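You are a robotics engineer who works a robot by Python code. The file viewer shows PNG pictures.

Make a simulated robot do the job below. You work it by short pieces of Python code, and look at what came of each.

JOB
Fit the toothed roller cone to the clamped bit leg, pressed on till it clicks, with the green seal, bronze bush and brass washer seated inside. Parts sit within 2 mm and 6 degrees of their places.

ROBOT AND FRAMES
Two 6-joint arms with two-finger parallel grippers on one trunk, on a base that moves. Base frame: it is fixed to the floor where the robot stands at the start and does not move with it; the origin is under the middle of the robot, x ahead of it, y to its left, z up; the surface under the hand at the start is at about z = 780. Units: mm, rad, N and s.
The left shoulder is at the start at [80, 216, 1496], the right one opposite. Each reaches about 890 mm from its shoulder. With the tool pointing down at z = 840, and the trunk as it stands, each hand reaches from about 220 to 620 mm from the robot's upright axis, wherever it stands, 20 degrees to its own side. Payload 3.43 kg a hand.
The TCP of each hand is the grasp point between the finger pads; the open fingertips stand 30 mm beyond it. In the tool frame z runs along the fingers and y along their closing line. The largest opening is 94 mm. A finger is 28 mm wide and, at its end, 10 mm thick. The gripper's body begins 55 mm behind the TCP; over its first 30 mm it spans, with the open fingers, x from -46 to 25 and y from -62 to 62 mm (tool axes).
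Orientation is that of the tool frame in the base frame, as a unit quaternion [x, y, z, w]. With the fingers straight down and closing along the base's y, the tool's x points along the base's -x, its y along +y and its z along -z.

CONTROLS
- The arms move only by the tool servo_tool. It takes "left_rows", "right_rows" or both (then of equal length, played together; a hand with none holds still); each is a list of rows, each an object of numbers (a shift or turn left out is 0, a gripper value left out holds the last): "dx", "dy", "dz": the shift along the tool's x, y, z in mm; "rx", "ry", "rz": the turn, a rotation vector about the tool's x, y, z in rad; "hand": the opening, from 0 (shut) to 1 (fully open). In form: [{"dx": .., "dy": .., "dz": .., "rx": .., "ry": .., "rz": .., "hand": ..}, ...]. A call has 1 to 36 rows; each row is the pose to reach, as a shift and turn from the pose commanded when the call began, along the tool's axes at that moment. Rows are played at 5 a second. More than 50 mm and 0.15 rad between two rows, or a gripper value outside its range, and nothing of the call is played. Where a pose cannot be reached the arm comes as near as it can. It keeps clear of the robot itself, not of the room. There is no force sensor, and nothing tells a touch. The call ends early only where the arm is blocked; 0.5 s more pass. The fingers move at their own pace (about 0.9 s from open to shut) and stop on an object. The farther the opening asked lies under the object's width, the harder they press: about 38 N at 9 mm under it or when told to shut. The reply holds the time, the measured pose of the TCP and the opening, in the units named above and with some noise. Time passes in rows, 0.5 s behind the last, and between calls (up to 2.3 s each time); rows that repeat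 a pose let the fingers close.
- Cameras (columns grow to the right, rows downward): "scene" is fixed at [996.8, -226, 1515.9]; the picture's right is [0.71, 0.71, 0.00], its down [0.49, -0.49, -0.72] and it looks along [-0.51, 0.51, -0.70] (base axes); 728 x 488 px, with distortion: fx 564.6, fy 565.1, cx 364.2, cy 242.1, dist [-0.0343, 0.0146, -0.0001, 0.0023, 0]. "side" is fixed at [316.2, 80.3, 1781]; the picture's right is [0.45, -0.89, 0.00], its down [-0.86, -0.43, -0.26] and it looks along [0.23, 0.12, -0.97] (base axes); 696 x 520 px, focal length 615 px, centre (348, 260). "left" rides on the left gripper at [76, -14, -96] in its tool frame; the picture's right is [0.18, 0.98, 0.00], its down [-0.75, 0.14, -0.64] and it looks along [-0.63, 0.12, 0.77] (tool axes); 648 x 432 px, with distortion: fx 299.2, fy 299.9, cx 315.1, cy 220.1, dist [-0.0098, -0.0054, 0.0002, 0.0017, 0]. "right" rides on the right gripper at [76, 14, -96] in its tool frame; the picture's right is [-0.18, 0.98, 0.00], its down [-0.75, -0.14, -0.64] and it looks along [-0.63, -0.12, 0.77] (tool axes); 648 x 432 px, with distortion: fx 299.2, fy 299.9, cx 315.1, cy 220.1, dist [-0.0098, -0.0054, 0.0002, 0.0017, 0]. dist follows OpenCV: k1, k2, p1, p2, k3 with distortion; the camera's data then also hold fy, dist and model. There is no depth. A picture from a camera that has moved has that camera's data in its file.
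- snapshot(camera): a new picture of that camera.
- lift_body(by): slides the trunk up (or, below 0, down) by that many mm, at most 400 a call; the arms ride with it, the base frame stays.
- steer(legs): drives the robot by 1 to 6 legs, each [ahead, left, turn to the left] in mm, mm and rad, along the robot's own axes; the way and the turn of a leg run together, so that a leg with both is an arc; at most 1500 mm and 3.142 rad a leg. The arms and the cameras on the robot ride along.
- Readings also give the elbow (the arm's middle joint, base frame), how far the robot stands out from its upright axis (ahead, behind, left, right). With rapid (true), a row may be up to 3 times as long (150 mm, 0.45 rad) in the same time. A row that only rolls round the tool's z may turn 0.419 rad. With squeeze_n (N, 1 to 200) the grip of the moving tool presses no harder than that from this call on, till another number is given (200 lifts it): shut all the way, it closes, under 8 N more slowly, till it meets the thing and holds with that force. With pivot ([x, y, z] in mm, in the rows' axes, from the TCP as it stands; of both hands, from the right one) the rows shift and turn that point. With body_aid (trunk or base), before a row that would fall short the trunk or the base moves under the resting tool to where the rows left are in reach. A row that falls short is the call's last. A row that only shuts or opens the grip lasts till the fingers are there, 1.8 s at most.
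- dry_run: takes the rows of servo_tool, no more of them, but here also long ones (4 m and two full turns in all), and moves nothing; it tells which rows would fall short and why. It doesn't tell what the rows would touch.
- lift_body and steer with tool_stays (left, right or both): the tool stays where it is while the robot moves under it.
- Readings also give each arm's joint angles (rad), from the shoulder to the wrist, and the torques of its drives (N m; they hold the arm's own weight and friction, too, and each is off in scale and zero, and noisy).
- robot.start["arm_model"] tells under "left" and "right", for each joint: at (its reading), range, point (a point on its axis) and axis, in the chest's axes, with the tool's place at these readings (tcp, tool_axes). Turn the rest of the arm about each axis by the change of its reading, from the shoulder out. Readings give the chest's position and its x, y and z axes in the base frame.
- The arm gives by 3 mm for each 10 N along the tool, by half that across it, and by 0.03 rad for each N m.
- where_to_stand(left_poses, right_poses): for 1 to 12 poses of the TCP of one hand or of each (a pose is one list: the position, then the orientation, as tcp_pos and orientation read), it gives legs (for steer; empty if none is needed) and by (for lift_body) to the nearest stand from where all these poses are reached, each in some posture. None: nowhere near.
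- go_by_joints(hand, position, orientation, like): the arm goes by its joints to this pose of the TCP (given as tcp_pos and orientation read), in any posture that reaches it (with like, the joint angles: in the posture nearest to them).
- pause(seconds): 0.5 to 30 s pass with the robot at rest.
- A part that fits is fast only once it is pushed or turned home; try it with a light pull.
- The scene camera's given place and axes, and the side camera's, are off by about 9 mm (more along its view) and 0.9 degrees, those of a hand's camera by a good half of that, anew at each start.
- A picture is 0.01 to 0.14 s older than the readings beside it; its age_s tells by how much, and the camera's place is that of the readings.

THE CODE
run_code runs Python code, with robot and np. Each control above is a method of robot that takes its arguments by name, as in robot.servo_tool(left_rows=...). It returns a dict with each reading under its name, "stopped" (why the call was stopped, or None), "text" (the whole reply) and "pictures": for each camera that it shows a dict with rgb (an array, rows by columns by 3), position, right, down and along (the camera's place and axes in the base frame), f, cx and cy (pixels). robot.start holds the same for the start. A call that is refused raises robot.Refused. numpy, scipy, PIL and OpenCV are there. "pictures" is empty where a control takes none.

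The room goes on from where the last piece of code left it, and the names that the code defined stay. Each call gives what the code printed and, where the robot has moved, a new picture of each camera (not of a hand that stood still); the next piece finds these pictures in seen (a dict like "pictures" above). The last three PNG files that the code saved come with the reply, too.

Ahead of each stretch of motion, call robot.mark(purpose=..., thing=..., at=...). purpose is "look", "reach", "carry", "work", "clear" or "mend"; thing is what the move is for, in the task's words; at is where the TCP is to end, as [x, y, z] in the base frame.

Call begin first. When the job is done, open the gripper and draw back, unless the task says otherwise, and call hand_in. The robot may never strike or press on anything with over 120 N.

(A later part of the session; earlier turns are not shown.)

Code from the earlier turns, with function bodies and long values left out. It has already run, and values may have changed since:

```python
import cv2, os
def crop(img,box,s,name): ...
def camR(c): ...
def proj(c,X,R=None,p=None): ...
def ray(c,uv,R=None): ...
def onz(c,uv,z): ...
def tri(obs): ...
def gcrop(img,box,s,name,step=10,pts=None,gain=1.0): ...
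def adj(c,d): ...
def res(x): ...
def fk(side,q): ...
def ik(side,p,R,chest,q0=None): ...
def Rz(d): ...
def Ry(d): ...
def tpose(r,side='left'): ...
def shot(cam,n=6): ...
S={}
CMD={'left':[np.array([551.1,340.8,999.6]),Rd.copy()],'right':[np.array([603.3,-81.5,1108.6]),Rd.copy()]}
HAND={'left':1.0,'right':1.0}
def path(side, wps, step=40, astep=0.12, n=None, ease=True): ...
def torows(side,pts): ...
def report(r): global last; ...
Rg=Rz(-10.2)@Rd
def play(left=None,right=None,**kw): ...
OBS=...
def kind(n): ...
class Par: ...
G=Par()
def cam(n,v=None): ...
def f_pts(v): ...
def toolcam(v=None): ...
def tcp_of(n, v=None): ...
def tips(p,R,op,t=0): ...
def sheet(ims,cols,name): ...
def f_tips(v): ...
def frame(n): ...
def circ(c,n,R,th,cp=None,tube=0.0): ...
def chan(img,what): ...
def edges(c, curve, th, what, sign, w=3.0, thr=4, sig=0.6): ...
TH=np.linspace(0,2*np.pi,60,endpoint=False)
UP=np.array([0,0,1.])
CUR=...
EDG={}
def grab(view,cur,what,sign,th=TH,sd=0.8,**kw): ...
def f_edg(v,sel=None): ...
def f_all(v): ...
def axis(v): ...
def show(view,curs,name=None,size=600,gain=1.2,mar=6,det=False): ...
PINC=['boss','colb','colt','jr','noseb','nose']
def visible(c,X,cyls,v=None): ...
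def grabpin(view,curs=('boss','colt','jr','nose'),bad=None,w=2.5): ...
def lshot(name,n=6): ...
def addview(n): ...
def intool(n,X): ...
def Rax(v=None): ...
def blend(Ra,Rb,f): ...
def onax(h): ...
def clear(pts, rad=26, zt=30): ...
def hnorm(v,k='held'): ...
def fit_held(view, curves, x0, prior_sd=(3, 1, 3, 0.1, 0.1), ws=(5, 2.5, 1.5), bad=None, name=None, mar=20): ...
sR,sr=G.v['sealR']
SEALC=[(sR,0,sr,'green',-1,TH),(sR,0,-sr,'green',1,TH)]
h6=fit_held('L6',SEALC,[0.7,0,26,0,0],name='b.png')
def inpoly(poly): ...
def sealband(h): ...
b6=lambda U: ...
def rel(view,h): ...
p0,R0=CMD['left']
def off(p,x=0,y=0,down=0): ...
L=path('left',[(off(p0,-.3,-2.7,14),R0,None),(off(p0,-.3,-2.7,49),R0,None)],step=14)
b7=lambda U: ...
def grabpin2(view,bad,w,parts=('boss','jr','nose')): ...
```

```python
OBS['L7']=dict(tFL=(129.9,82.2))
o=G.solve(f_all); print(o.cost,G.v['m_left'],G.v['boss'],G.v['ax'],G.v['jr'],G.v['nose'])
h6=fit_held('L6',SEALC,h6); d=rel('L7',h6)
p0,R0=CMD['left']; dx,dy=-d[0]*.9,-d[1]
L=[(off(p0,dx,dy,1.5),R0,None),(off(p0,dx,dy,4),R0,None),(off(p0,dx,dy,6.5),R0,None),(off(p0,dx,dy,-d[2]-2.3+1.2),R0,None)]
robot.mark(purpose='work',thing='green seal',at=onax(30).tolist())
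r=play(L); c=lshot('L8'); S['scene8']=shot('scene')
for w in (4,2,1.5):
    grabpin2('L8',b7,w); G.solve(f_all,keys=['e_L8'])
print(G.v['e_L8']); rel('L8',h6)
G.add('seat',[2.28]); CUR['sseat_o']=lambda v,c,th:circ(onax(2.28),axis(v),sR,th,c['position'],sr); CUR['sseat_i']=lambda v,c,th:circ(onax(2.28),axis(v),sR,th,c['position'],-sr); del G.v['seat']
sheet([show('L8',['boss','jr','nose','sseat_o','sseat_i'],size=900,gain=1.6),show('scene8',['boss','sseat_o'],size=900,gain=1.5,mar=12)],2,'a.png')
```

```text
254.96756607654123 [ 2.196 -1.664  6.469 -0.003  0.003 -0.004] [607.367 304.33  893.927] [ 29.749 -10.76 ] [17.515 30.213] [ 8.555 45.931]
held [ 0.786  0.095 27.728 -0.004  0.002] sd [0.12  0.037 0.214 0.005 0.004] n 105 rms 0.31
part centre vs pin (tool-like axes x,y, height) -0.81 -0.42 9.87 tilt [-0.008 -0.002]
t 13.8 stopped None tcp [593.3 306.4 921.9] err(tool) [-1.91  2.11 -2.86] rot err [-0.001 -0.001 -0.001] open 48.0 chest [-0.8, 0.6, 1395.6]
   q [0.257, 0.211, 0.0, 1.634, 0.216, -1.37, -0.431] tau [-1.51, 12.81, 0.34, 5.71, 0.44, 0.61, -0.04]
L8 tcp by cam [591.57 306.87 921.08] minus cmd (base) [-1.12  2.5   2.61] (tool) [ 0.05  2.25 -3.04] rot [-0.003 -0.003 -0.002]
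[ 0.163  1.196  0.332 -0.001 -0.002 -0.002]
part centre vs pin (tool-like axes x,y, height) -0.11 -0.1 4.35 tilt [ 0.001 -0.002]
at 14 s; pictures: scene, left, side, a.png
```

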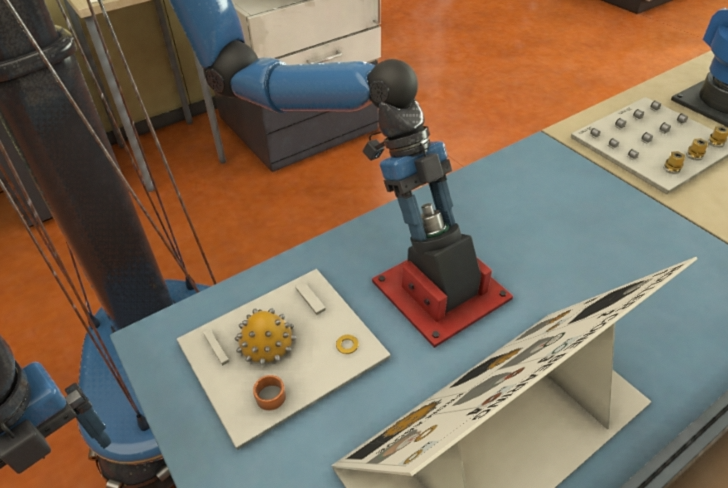

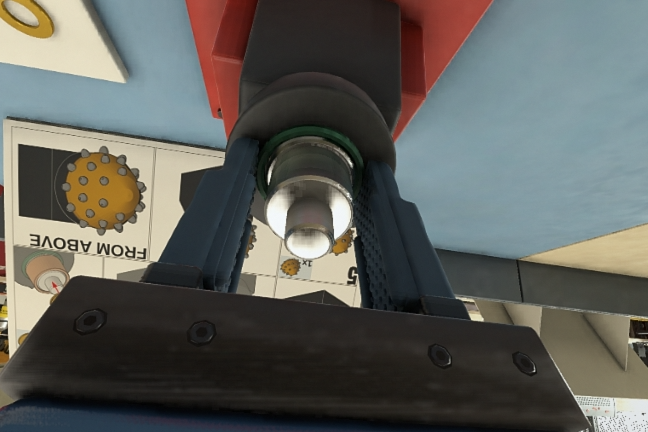

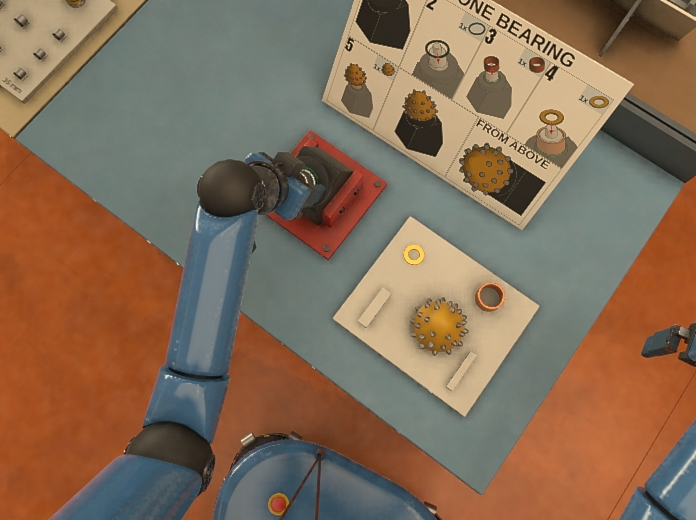

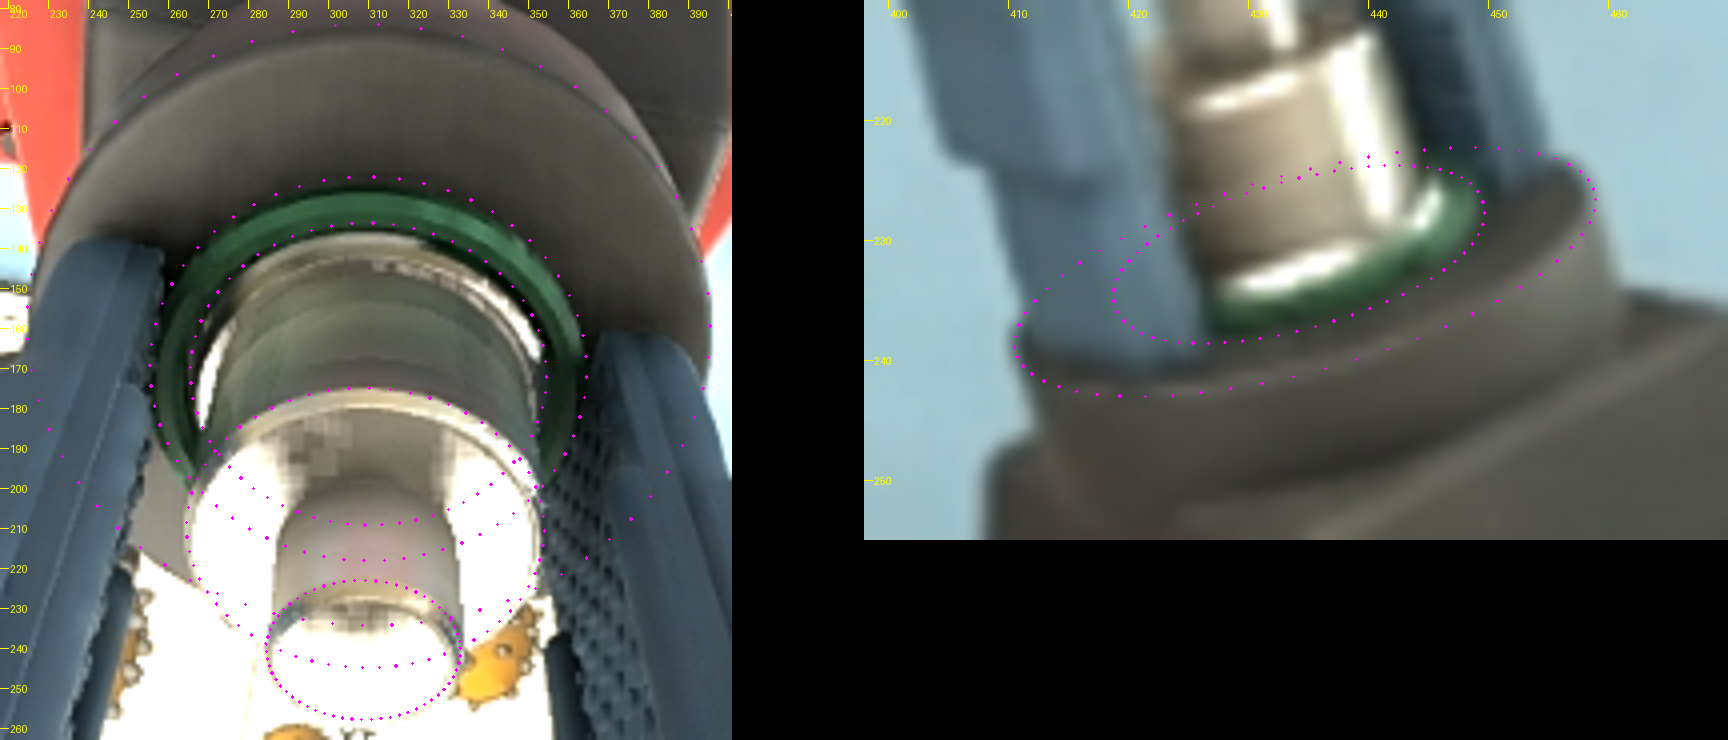

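```python
p0,R0=CMD['left']
r=play([(off(p0,0,0,1.5),R0,None),(off(p0,0,0,3),R0,None)]); c=lshot('L9'); S['scene9']=shot('scene')
def shift(a,b,box):
    A=cv2.cvtColor(S[a]['img'],cv2.COLOR_RGB2GRAY); B=cv2.cvtColor(S[b]['img'],cv2.COLOR_RGB2GRAY)
    W=np.array([[1,0,box[0]],[0,1,box[1]]],np.float32)
    cc,W=cv2.findTransformECC(A[box[1]:box[3],box[0]:box[2]].copy(),B,W,cv2.MOTION_TRANSLATION,(3,100,1e-5),None,1); return (W[:,2]-box[:2]).round(2),round(cc,3)
print('nose',shift('L8','L9',(280,220,340,262)),'seal',shift('L8','L9',(280,118,345,133)),'journal',shift('L8','L9',(275,168,345,190)),'scene finger',shift('scene8','scene9',(395,190,420,236)),'scene seal',shift('scene8','scene9',(428,232,450,241)))
sheet([gcrop(S[k]['rgb'],(240,105,380,265),6,None,gain=1.6) for k in('L8','L9')],2,'a.png')
```

```text
t 14.7 stopped None tcp [593.2 306.4 921.9] err(tool) [-1.82  2.1  -5.91] rot err [-0.001 -0.004  0.001] open 48.0 chest [-3.0, 0.3, 1395.3]
   q [0.258, 0.209, 0.0, 1.632, 0.216, -1.367, -0.431] tau [-0.92, 11.48, 0.77, 3.48, 0.74, 0.71, -0.09]
L9 tcp by cam [592.75 306.18 920.29] minus cmd (base) [-1.4   2.09  4.43] (tool) [-0.67  1.8  -4.72] rot [-0.003 -0.005 -0.002]
nose (array([-0.05,  0.04]), 0.985) seal (array([ 0.09, -0.03]), 0.99) journal (array([-0.09,  0.25]), 0.983) scene finger (array([-0.04,  0.14]), 0.998) scene seal (array([ 0.03, -0.02]), 1.0)
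at 15 s; pictures: scene, side, a.png
```

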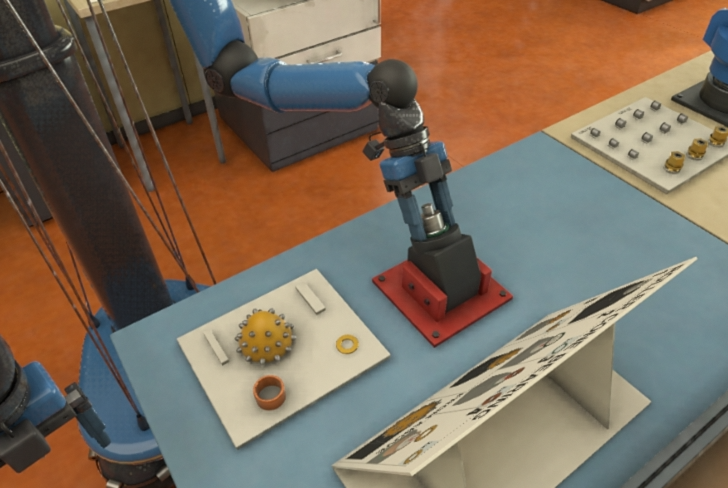

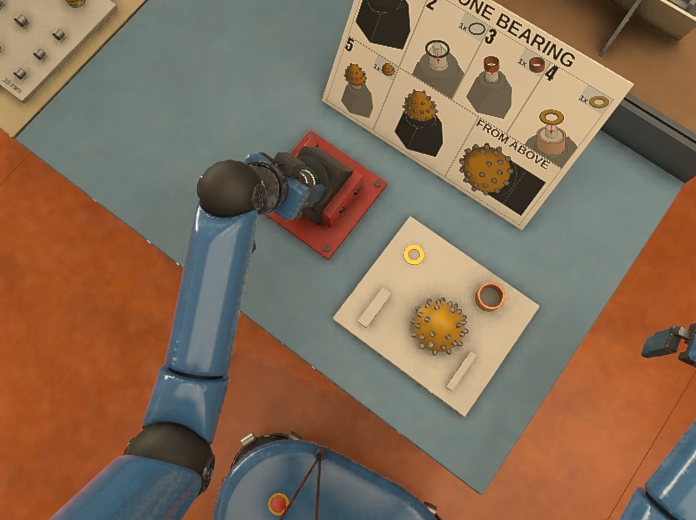

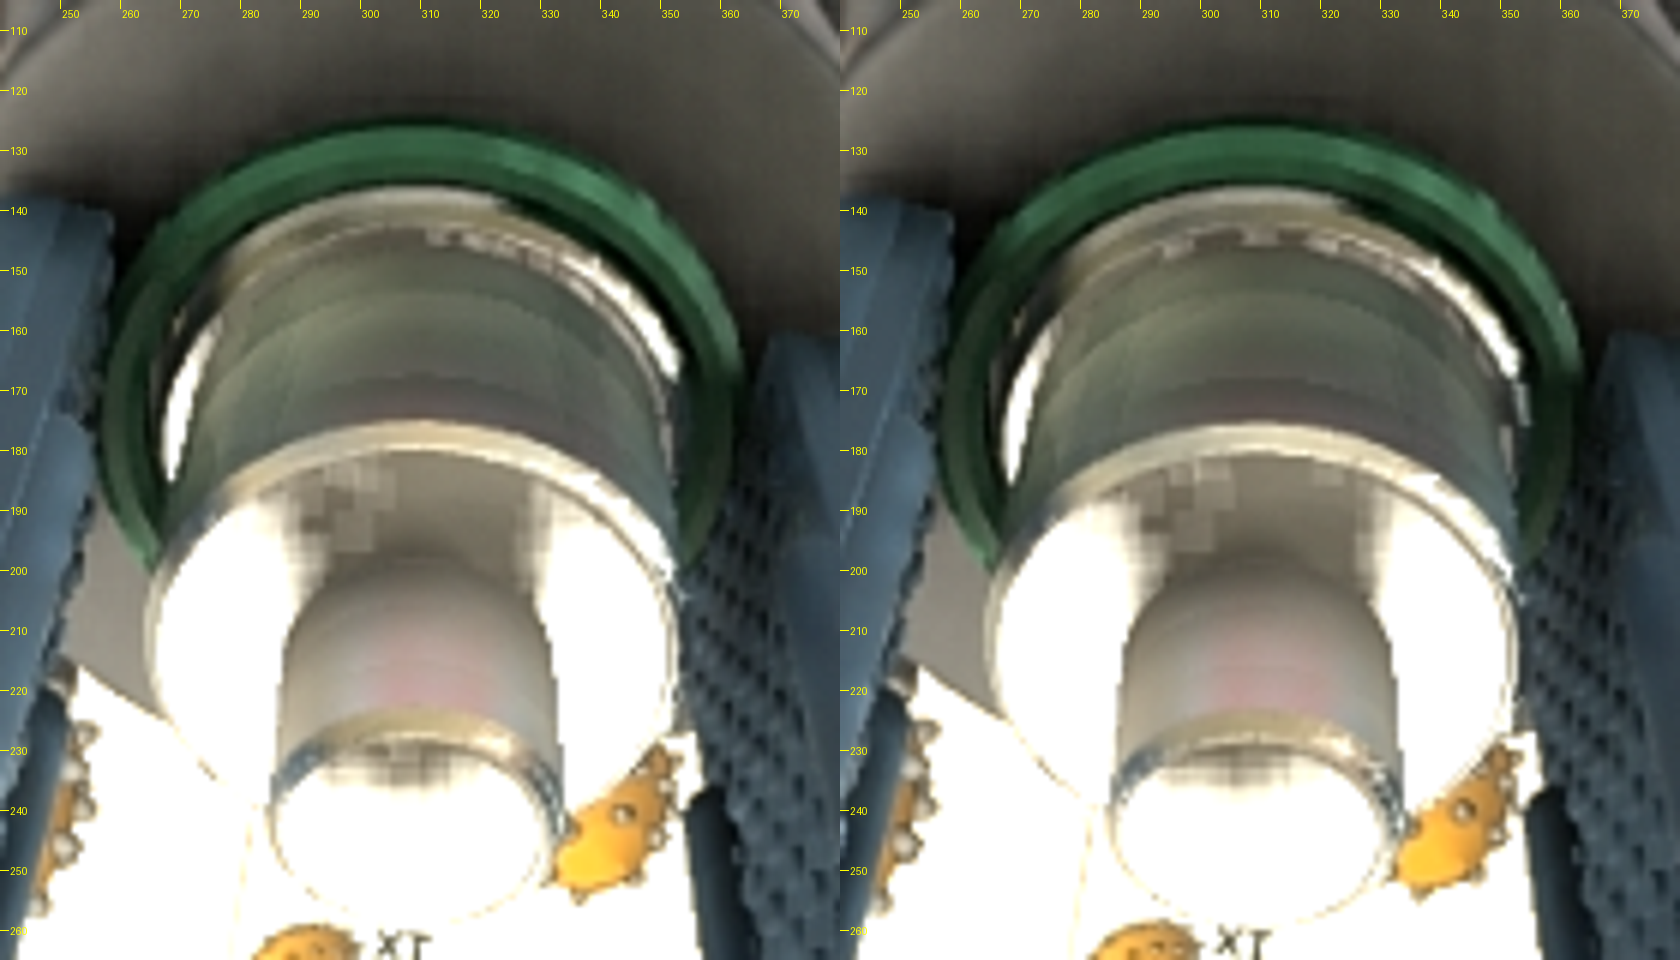

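```python
p0,R0=CMD['left']
robot.mark(purpose='clear',thing='green seal',at=onax(90).tolist())
pa=off(p0,0,0,-4.5)
L=[(pa,R0,HAND['left']),(pa,R0,62/94),(off(pa,0,0,-6),R0,62/94),(off(pa,0,0,-22),R0,62/94),(off(pa,0,0,-44),R0,62/94),(off(pa,0,0,-58),R0,62/94)]
r=play(L); c=lshot('L10'); S['scene10']=shot('scene'); S['side10']=shot('side')
b10=lambda U:((U[:,1]>131)&((U[:,0]<247)))|((U[:,1]>157)&(U[:,0]>366))
for w in (4,2,1.5):
    grabpin2('L10',b10,w); G.solve(f_all,keys=['e_L10'])
print(G.v['e_L10'])
sheet([show('L10',['boss','jr','nose','sseat_o','sseat_i'],size=1000,gain=1.5),show('scene10',['boss','sseat_o'],size=800,gain=1.5,mar=12)],2,'a.png')
```

```text
t 16.7 stopped None tcp [564.6 312.8 970.6] err(tool) [-0.56  3.03 -0.23] rot err [-0.003 -0.004  0.001] open 61.8 chest [0.7, -0.2, 1394.8]
   q [0.288, 0.169, 0.0, 1.847, 0.227, -1.539, -0.422] tau [0.09, 12.42, -0.1, 5.7, 0.2, 0.42, -0.06]
L10 tcp by cam [563.96 312.08 969.72] minus cmd (base) [ 0.28  2.2  -0.4 ] (tool) [0.31 2.21 0.29] rot [-0.004 -0.005 -0.002]
[-0.653 -0.346 -0.019 -0.001  0.001  0.001]
at 17 s; pictures: scene, left, side, a.png
```

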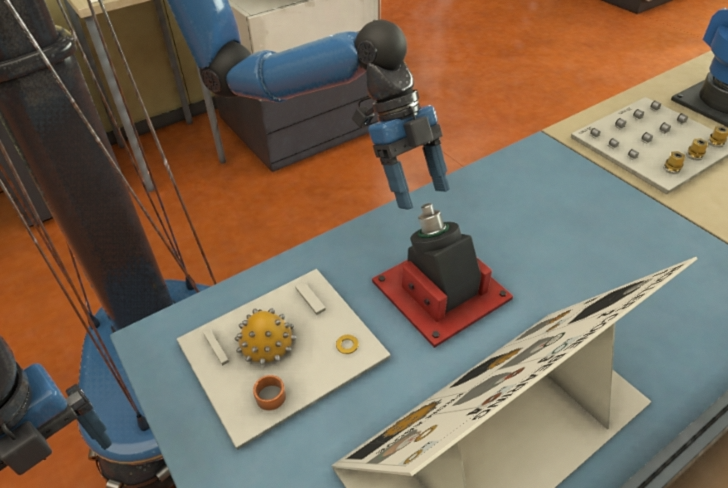

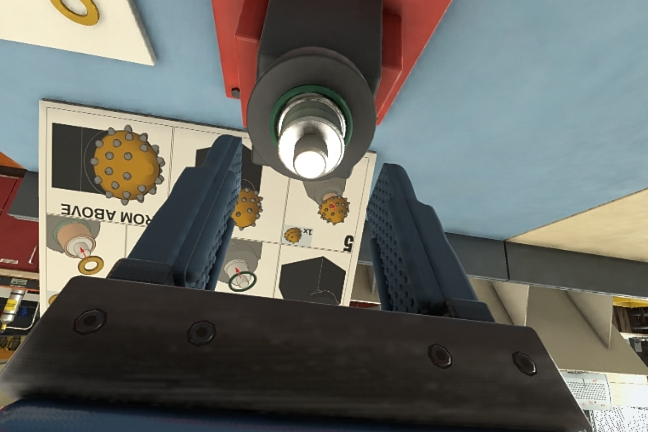

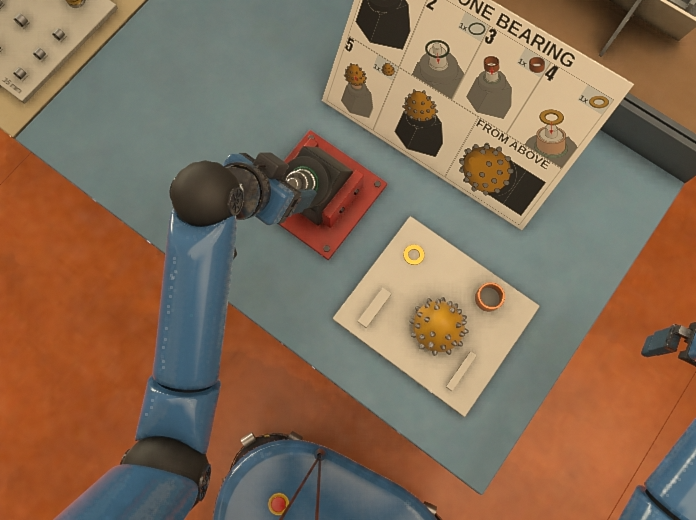

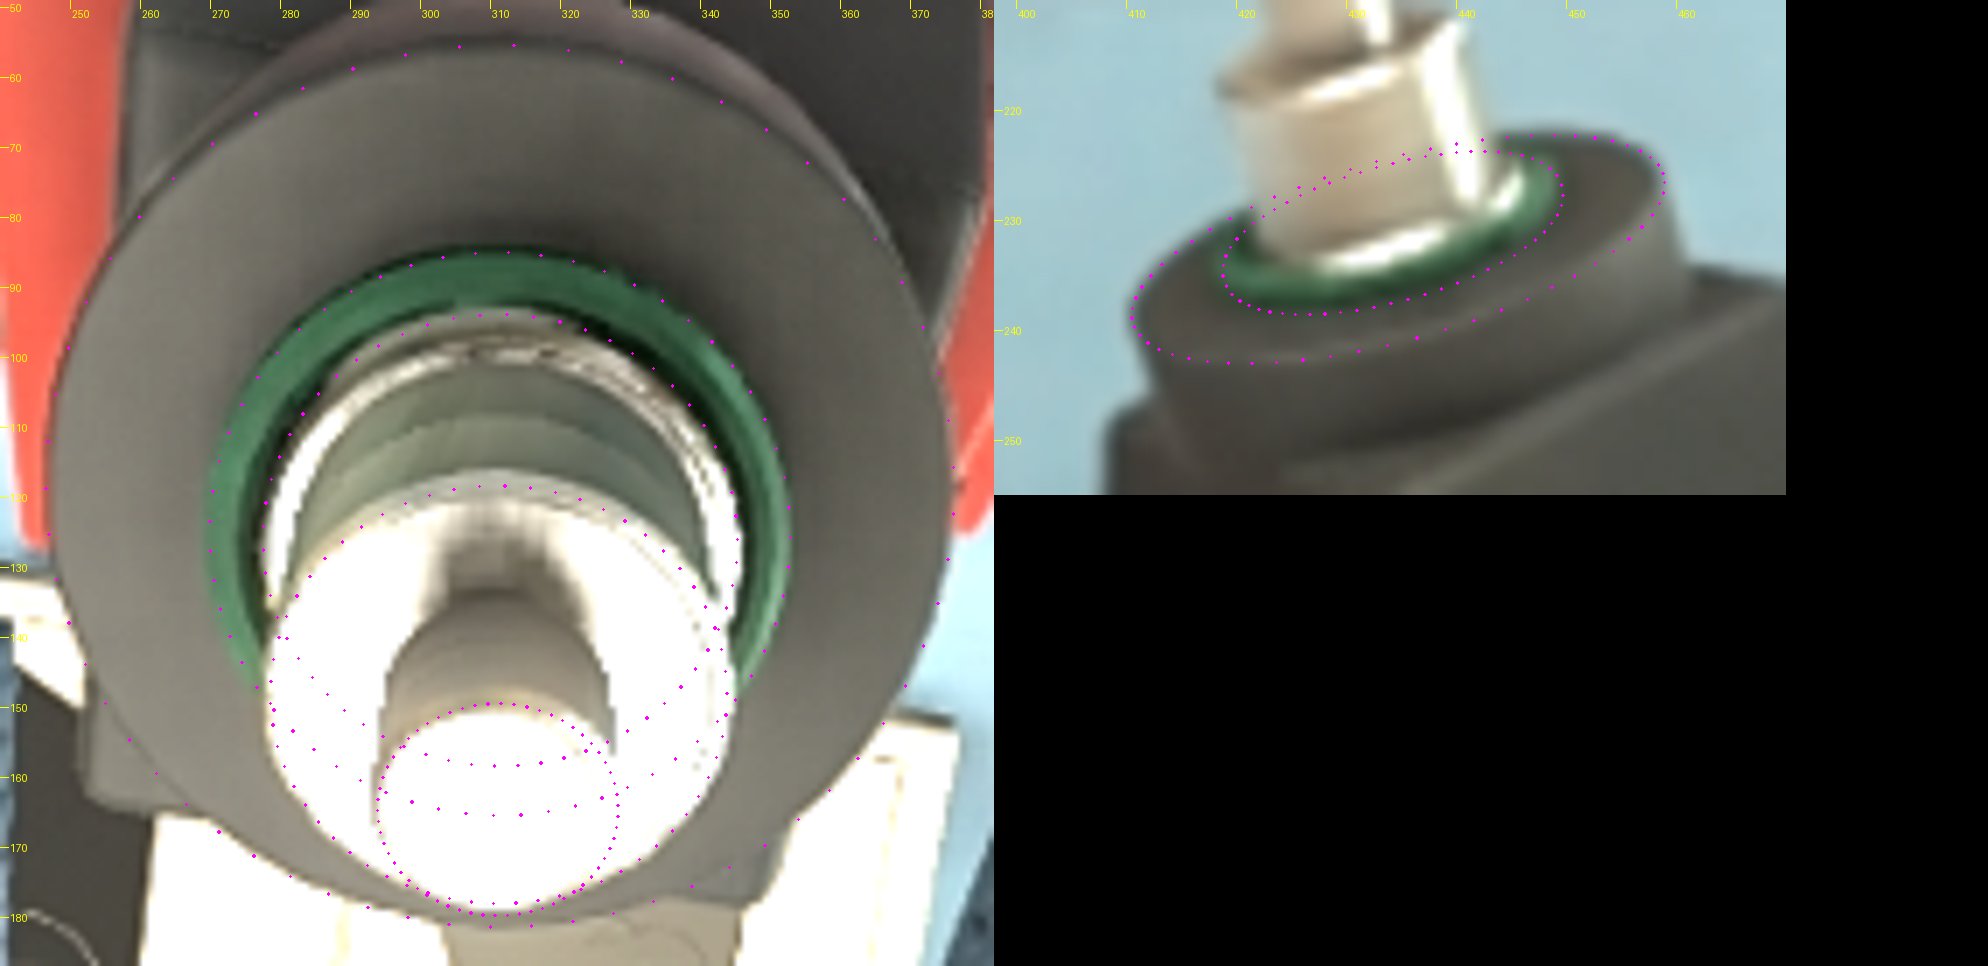

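```python
G.add('ch',[1.,1.,1.],0.5)  # boss, journal, nose
CUR.update(bosst=lambda v,c,th:circ(v['boss']+axis(v)*v['ch'][0],axis(v),v['bossR'][0]-v['ch'][0],th),
 jrt=lambda v,c,th:circ(v['boss']+axis(v)*(v['jr'][1]+v['ch'][1]),axis(v),v['jr'][0]-v['ch'][1],th),
 noset=lambda v,c,th:circ(v['boss']+axis(v)*(v['nose'][1]+v['ch'][2]),axis(v),v['nose'][0]-v['ch'][2],th))
for a,b in(('boss','bossF'),('jr','jrF'),('nose','noseF')): CUR[b]=CUR[a]
T2=np.linspace(0,2*np.pi,120,endpoint=False)
def grabpin3(view,bad,w,parts=('bossF','bosst','jr','jrF','nose','noseF'),extra=[]):
    c=cam(view); v=G.v; J=(v['jr'][0]+.7,v['col'][1]+1,v['jr'][1]+1); N=(v['nose'][0]+1,v['jr'][1]+1,v['nose'][1]+1)
    e1,e2,n=frame(axis(v)); d=c['position']-v['boss']; ph=np.arctan2(d@e2,d@e1); near=np.cos(T2-ph)
    for k in list(EDG):
        if k[0]==view and k[1] in('boss','bossF','bosst','jr','jrF','jrt','nose','noseF','noset','colt','colb'): del EDG[k]
    spec={'bossF':([J,N]+extra,near<0.15,0,10),'bosst':([J,N]+extra,near>0.5,-1,2.5),'jr':([N],near>0.6,-1,8),'jrF':([N],near<-0.2,-1,15),'nose':([],near>0.7,-1,4),'noseF':([],near<-0.2,-1,15)}
    for k in parts:
        cy,m,sg,thr=spec[k]; X=CUR[k](v,c,T2); ok=visible(c,X,cy)&~bad(proj(c,X))&m
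        if ok.sum()>2: grab(view,k,'lum',sg,th=T2[ok],w=w,thr=thr,sd=.7,sig=0.4)
sheet([gcrop(S[k]['rgb'],b,7,None,pts=np.concatenate([proj(cam(k),CUR[n](G.v,cam(k),TH)) for n in('jr','jrt','nose','noset')]),gain=.9) for k,b in(('L7',(255,150,365,255)),('L8',(255,160,365,265)),('L10',(255,85,365,190)),('L6',(250,85,360,190)))],2,'a.png')
for k,x,y0,y1 in(('L7',310,158,175),('L7',310,205,222),('L7',310,240,252),('L7',310,72,88),('L10',311,110,125),('L10',311,142,155),('L10',311,174,186),('L10',311,48,62)):
    print(k,y0,chan(S[k]['img'],'lum')[y0:y1,x-2:x+2].mean(1).round().astype(int).tolist())
```

```text
L7 158 [63, 60, 58, 58, 58, 56, 66, 102, 111, 109, 111, 115, 84, 90, 89, 87, 75]
L7 205 [99, 100, 100, 101, 100, 110, 113, 111, 113, 136, 93, 65, 80, 79, 82, 84, 86]
L7 240 [253, 254, 253, 254, 254, 247, 172, 187, 218, 214, 214, 214]
L7 72 [53, 51, 49, 47, 45, 44, 40, 37, 40, 45, 52, 57, 56, 55, 54, 54]
L10 110 [81, 79, 77, 76, 71, 68, 115, 120, 119, 114, 129, 138, 129, 119, 103]
L10 142 [87, 89, 93, 97, 100, 110, 116, 114, 140, 220, 250, 251, 252]
L10 174 [253, 253, 253, 251, 186, 101, 95, 99, 120, 118, 115, 116]
L10 48 [66, 62, 58, 54, 51, 46, 38, 43, 53, 61, 62, 62, 62, 63]
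at 17 s; pictures: a.png
```

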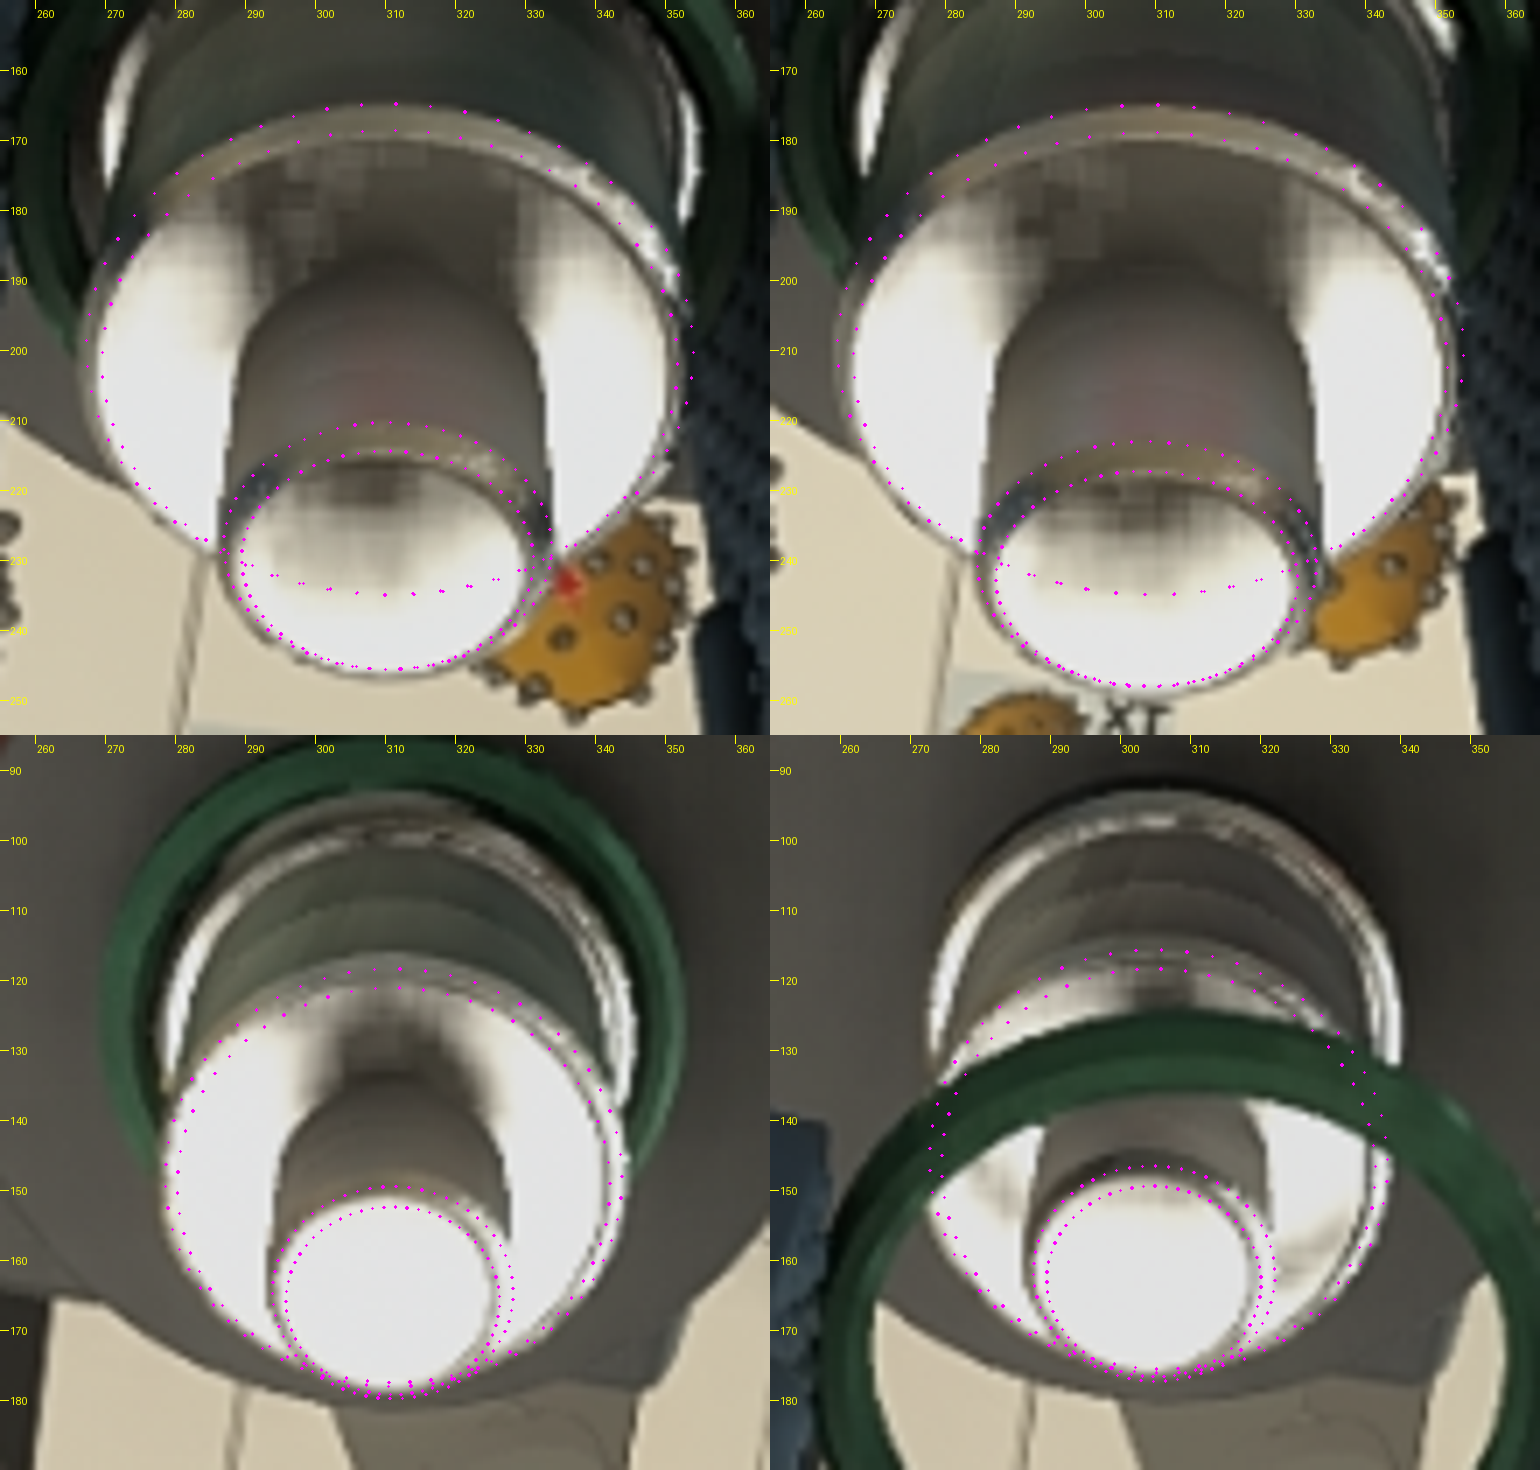

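```python
G.v['ch'][:]=[1,1.2,1.1]
def grabpin3(view,bad,w,parts=('bossF','bosst','jr','jrt','nose','noset'),extra=[]):
    c=cam(view); v=G.v; J=(v['jr'][0]+.7,v['col'][1]+1,v['jr'][1]+1); N=(v['nose'][0]+1,v['jr'][1]+2,v['nose'][1]+1)
    e1,e2,n=frame(axis(v)); d=c['position']-v['boss']; ph=np.arctan2(d@e2,d@e1); near=np.cos(T2-ph)
    for k in list(EDG):
        if k[0]==view and k[1] in('boss','bossF','bosst','jr','jrF','jrt','nose','noseF','noset','colt','colb'): del EDG[k]
    spec={'bossF':([J,N]+extra,near<0.15,0,10),'bosst':([J,N]+extra,near>0.5,-1,2.5),'jr':([N],near>0.7,-1,8),'jrt':([N],near<0.5,-1,25),'nose':([],near>0.8,-1,3),'noset':([],near<0.55,-1,25)}
    for k in parts:
        cy,m,sg,thr=spec[k]; X=CUR[k](v,c,T2); ok=visible(c,X,cy)&~bad(proj(c,X))&m
        if ok.sum()>2: grab(view,k,'lum',sg,th=T2[ok],w=min(w,1.5) if k=='nose' else w,thr=thr,sd=.7 if k in('jr','bosst','bossF') else 1.2,sig=0.4)
for k in list(EDG):
    if k[0] in('left0','L1','side2','L2','L3') and k[1] in('jr','nose','colt'): EDG[k]=EDG[k][:3]+(2.0,)
OBS['L10']={}
BAD={'L6':b6,'L7':b7,'L8':b7,'L10':b10}
for w in(3,2,1.5):
    for vw in BAD: grabpin3(vw,BAD[vw],w)
    o=G.solve(f_all,max_nfev=15)
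print(o.cost)
for k in('boss','ax','bossR','col','jr','nose','ch','tFL','m_left','tipz'): print(k,G.v[k].round(3),G.sd[k].round(2))
for k in EDG:
    if k[0] in BAD and len(EDG[k][0]): e=f_edg(G.v,lambda a,b:(a,b)==k)*EDG[k][3]; print(k,len(e),e.mean().round(2),e.std().round(2))
h6=fit_held('L6',SEALC,h6)
for vw in BAD: rel(vw,h6); print('  tcp',tcp_of(vw)[0],'-cmd',(tcp_of(vw)[0]-S[vw]['cmd'][0])@Rax())
sheet([gcrop(S[k]['rgb'],b,7,None,pts=np.concatenate([proj(cam(k),CUR[n](G.v,cam(k),TH)) for n in('jr','jrt','nose','noset')]),gain=.9) for k,b in(('L7',(255,150,365,255)),('L8',(255,160,365,265)),('L10',(255,85,365,190)),('L6',(250,85,360,190)))],2,'a.png')
```

```text
276.72768216126116
boss [607.069 304.478 893.962] [0.41 0.32 0.54]
ax [29.813 -9.755] [0.14 0.22]
bossR [39.512] [0.1]
col [20.256  5.072] [0.12 0.32]
jr [17.764 29.768] [0.08 0.19]
nose [ 7.848 46.334] [0.06 0.21]
ch [0.496 0.736 0.411] [0.1  0.14 0.07]
tFL [667.513 140.712 789.18 ] [0.59 0.48 0.73]
m_left [ 2.143 -1.78   6.683 -0.003  0.004 -0.005] [0.27 0.4  0.5  0.   0.   0.  ]
tipz [30.006] [0.46]
('L6', 'bossF') 31 -0.12 0.35
('L6', 'bosst') 34 -0.02 0.41
('L6', 'jr') 19 -0.13 0.81
('L6', 'jrt') 30 -0.18 0.9
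('L6', 'nose') 25 0.52 0.12
('L6', 'noset') 83 0.07 0.3
('L7', 'bossF') 5 -0.28 0.4
('L7', 'bosst') 34 -0.07 0.68
('L7', 'jr') 31 0.09 0.39
('L7', 'jrt') 26 0.3 0.45
('L7', 'noset') 82 0.07 0.29
('L8', 'bossF') 4 -0.22 0.47
('L8', 'bosst') 38 -0.08 0.58
('L8', 'jr') 30 0.12 0.36
('L8', 'jrt') 36 0.32 0.62
('L8', 'nose') 17 -0.2 0.51
('L8', 'noset') 82 0.02 0.4
('L10', 'bossF') 52 0.05 0.37
('L10', 'bosst') 38 0.08 0.39
('L10', 'jr') 29 -0.39 0.32
('L10', 'jrt') 46 -0.32 0.7
('L10', 'nose') 25 0.57 0.15
('L10', 'noset') 83 -0.05 0.44
held [ 0.704  0.104 27.953 -0.003  0.002] sd [0.12  0.037 0.214 0.005 0.004] n 105 rms 0.31
part centre vs pin (tool-like axes x,y, height) -0.27 3.61 59.2 tilt [-0.008  0.008]
  tcp [565.936 315.264 970.126] -cmd [-0.707  3.567 -1.09 ]
part centre vs pin (tool-like axes x,y, height) -0.36 -0.44 9.61 tilt [-0.009  0.007]
  tcp [589.638 307.055 927.153] -cmd [-0.584  2.482 -0.483]
part centre vs pin (tool-like axes x,y, height) 0.25 -0.42 4.04 tilt [0.    0.006]
  tcp [591.626 306.704 921.902] -cmd [-0.456  2.118 -3.697]
part centre vs pin (tool-like axes x,y, height) 0.57 0.02 58.97 tilt [0.001 0.005]
  tcp [564.497 311.78  969.395] -cmd [-0.053  2.007  0.873]
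at 17 s; pictures: a.png
```

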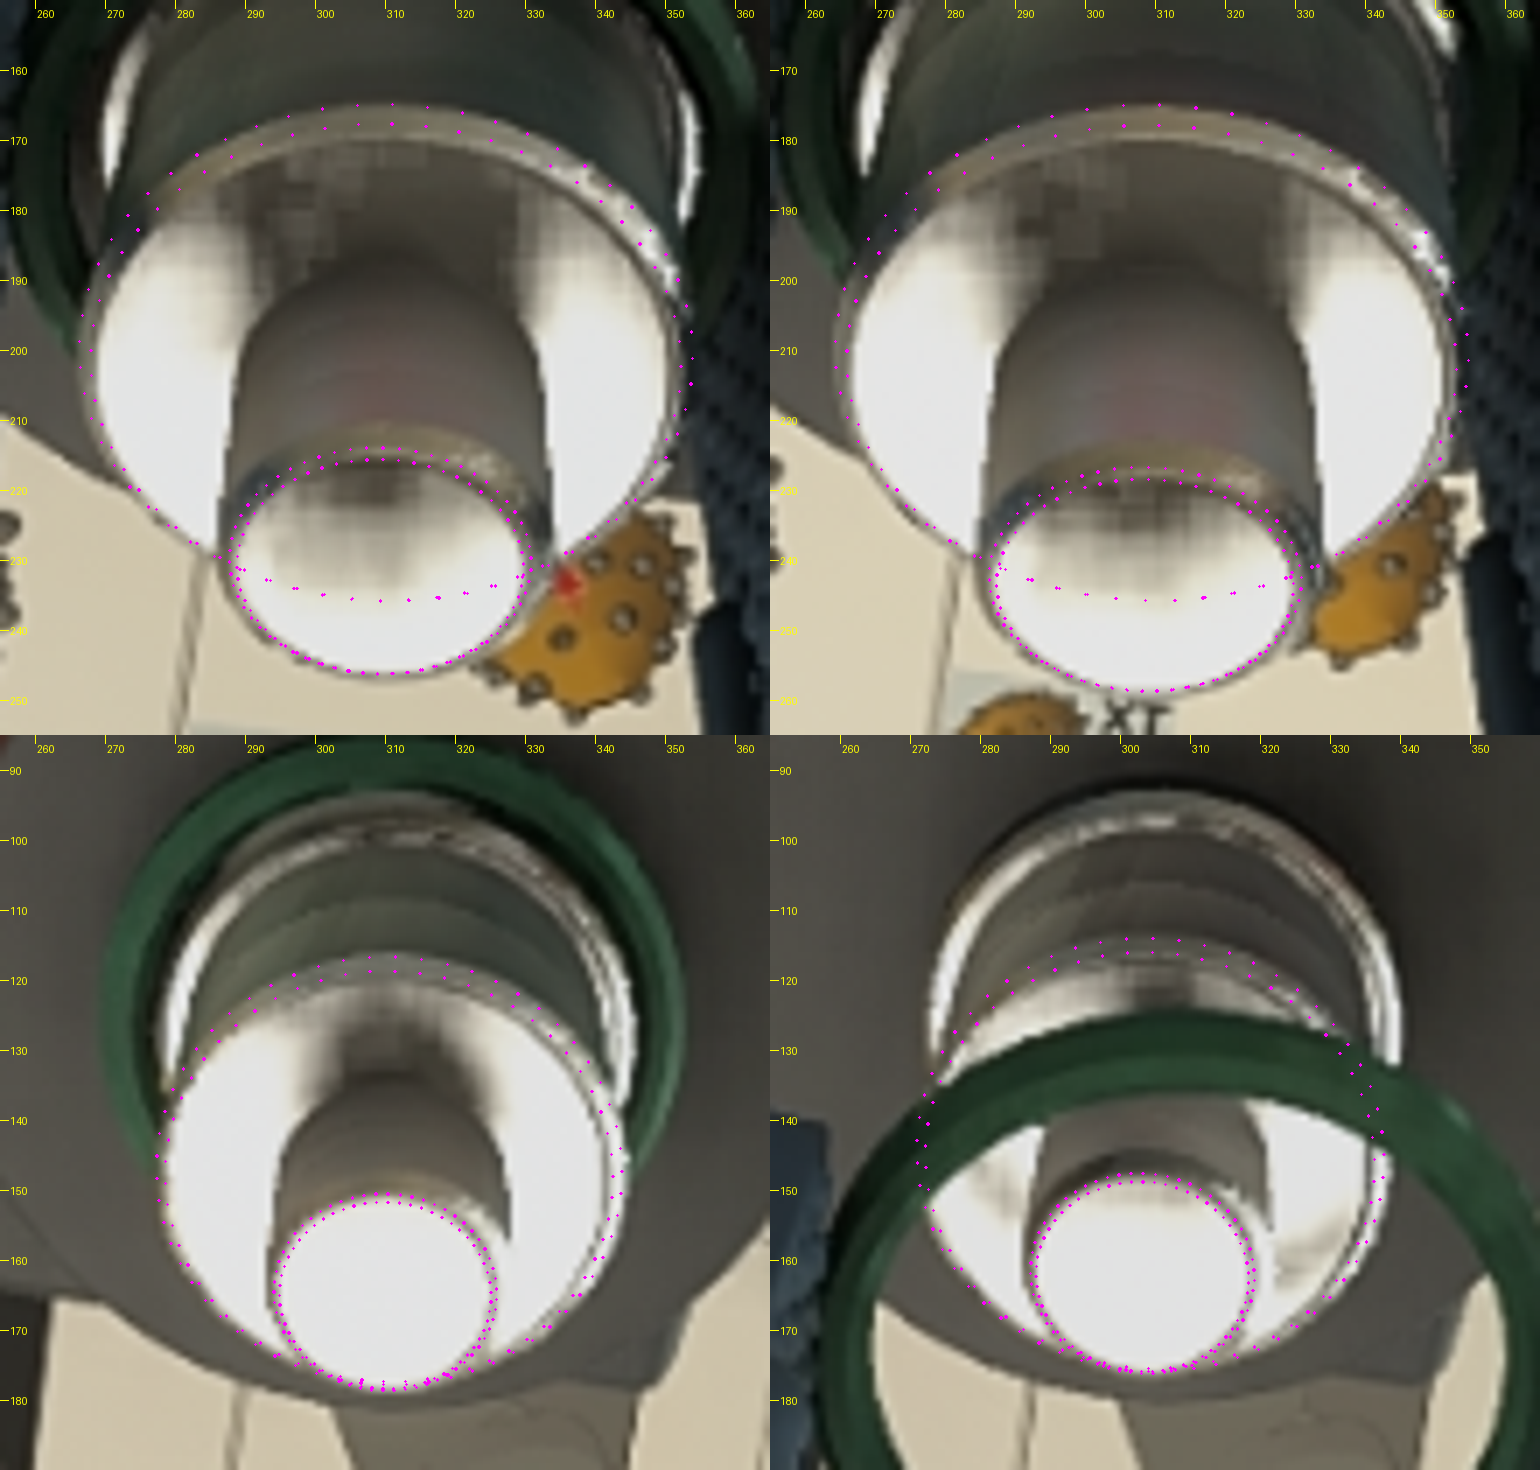

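```python
G.prior['ch']=(np.array([.8,1.2,1.15]),np.array([.2,.05,.03])); G.prior['ax']=(np.array([29.9,-10.2]),np.array([.3,.1])); G.v['ch'][:]=[.8,1.2,1.15]; G.v['nose'][:]=[8.6,45.6]; G.v['jr'][:]=[17.7,29.7]
for k in list(EDG):
    if k[1]=='nose' and k[0] in BAD: del EDG[k]
o=G.solve(f_all,max_nfev=15)
for w in(1.5,):
    for vw in BAD: grabpin3(vw,BAD[vw],w,parts=('bossF','bosst','jr','noset'))
    o=G.solve(f_all,max_nfev=15)
for k in('boss','ax','bossR','col','jr','nose','ch','tFL','m_left','tipz','bush','washer'): print(k,G.v[k].round(3),G.sd[k].round(2))
for vw in BAD: rel(vw,h6); print('  tcp',tcp_of(vw)[0],'-cmd',(tcp_of(vw)[0]-S[vw]['cmd'][0])@Rax())
G.add('bushD',[22.2,18.3]); G.add('washD',[17.5,9.2])
CUR.update(bush_o=lambda v,c,th:circ(v['bush'],UP,v['bushD'][0],th),bush_i=lambda v,c,th:circ(v['bush'],UP,v['bushD'][1],th),
 bush_ob=lambda v,c,th:circ(np.r_[v['bush'][:2],v['tFL'][2]],UP,v['bushD'][0],th),bush_ib=lambda v,c,th:circ(np.r_[v['bush'][:2],v['tFL'][2]],UP,v['bushD'][1],th),
 wash_o=lambda v,c,th:circ(v['washer'],UP,v['washD'][0],th),wash_i=lambda v,c,th:circ(v['washer'],UP,v['washD'][1],th),
 wash_ob=lambda v,c,th:circ(np.r_[v['washer'][:2],v['tFL'][2]],UP,v['washD'][0],th),wash_ib=lambda v,c,th:circ(np.r_[v['washer'][:2],v['tFL'][2]],UP,v['washD'][1],th))
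BU=['bush_o','bush_i','bush_ob','bush_ib']; WA=['wash_o','wash_i','wash_ob','wash_ib']
sheet([show(k,BU,size=500,gain=1) for k in('scene3','side0','right0')]+[show(k,WA,size=500,gain=1) for k in('left0','L3','L1')],3,'a.png')
```

```text
boss [606.925 304.389 893.86 ] [0.41 0.32 0.54]
ax [ 29.949 -10.126] [0.13 0.1 ]
bossR [39.496] [0.1]
col [20.264  5.065] [0.12 0.32]
jr [17.78  30.057] [0.1  0.22]
nose [ 8.549 45.622] [0.05 0.21]
ch [0.641 1.2   1.142] [0.09 0.05 0.03]
tFL [667.285 140.573 789.398] [0.57 0.46 0.71]
m_left [ 2.386 -1.807  6.818 -0.003  0.002 -0.006] [0.22 0.4  0.49 0.   0.   0.  ]
tipz [30.088] [0.46]
bush [594.86  -33.579 812.927] [0.63 0.77 1.09]
washer [607.551 106.152 792.339] [0.51 0.48 0.74]
part centre vs pin (tool-like axes x,y, height) -0.59 3.59 59.09 tilt [-0.011  0.005]
  tcp [566.067 315.307 970.027] -cmd [-0.745  3.632 -0.953]
part centre vs pin (tool-like axes x,y, height) -0.62 -0.41 9.35 tilt [-0.011  0.004]
  tcp [589.834 306.978 926.95 ] -cmd [-0.648  2.442 -0.21 ]
part centre vs pin (tool-like axes x,y, height) -0.04 -0.4 3.75 tilt [-0.002  0.003]
  tcp [591.876 306.606 921.689] -cmd [-0.575  2.057 -3.387]
part centre vs pin (tool-like axes x,y, height) 0.28 0.01 58.9 tilt [-0.002  0.002]
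  tcp [564.547 311.859 969.303] -cmd [-0.025  2.097  0.964]
at 17 s; pictures: a.png
```

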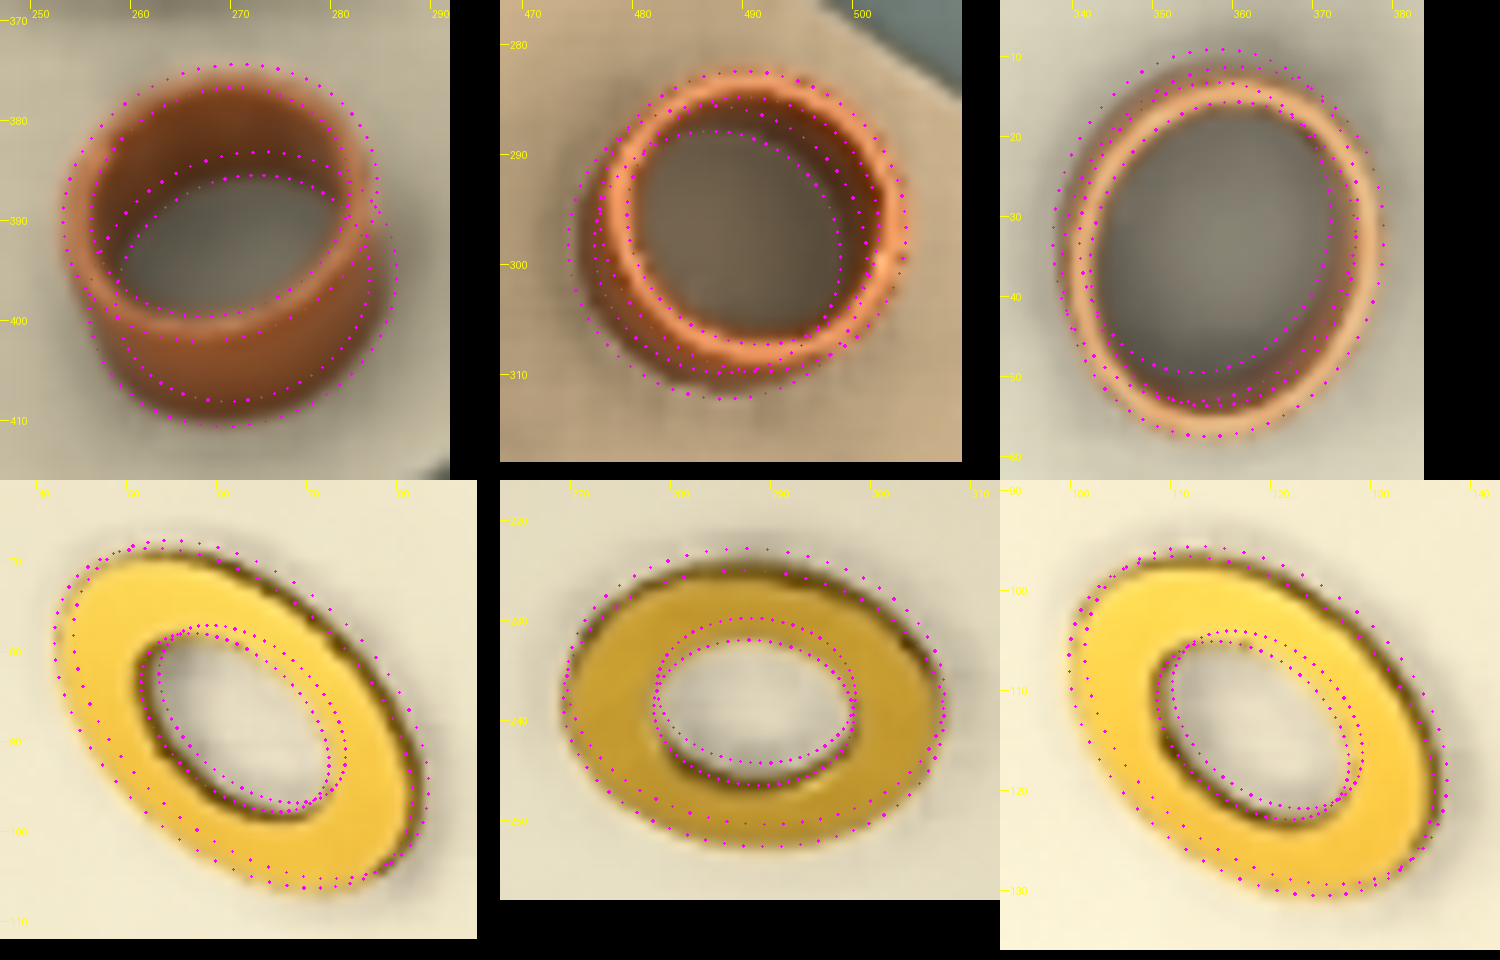

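```python
BIAS=np.array([.8,2.,.8])
p0,R0=CMD['left']; B=G.v['bush']
L=path('left',[([562,235,975],blend(R0,Rg,.25),None),([585,40,925],blend(R0,Rg,.9),None),(np.r_[B[:2],872]-BIAS,Rg,62/94)],step=40)
print(len(L),clear(L))
robot.mark(purpose='reach',thing='bronze bush',at=[B[0],B[1],826])
r=play(L); c=lshot('L11'); S['scene11']=shot('scene')
show('L11',BU,'a.png',size=1000,mar=20,gain=1)
```

```text
13 [(17, 58), (5, 57), (32, 54), (62, 49), (95, 40), (128, 26), (162, 11), (193, -6), (223, -21), (248, -37), (269, -54), (287, -70), (299, -82)]
t 19.8 stopped None tcp [594.6 -34.9 871. ] err(tool) [-0.41  0.76  0.2 ] rot err [ 0.002 -0.    -0.002] open 61.8 chest [0.9, -0.1, 1394.8]
   q [-0.45, 0.686, 0.0, 0.806, 0.002, -1.494, 0.272] tau [0.82, 19.53, -0.25, 6.26, -0.04, -0.21, -0.02]
L11 tcp by cam [594.09 -32.95 871.79] minus cmd (base) [0.03 2.63 0.59] (tool) [ 0.44  2.59 -0.59] rot [ 0.    -0.001 -0.002]
at 20 s; pictures: scene, left, side, a.png
```

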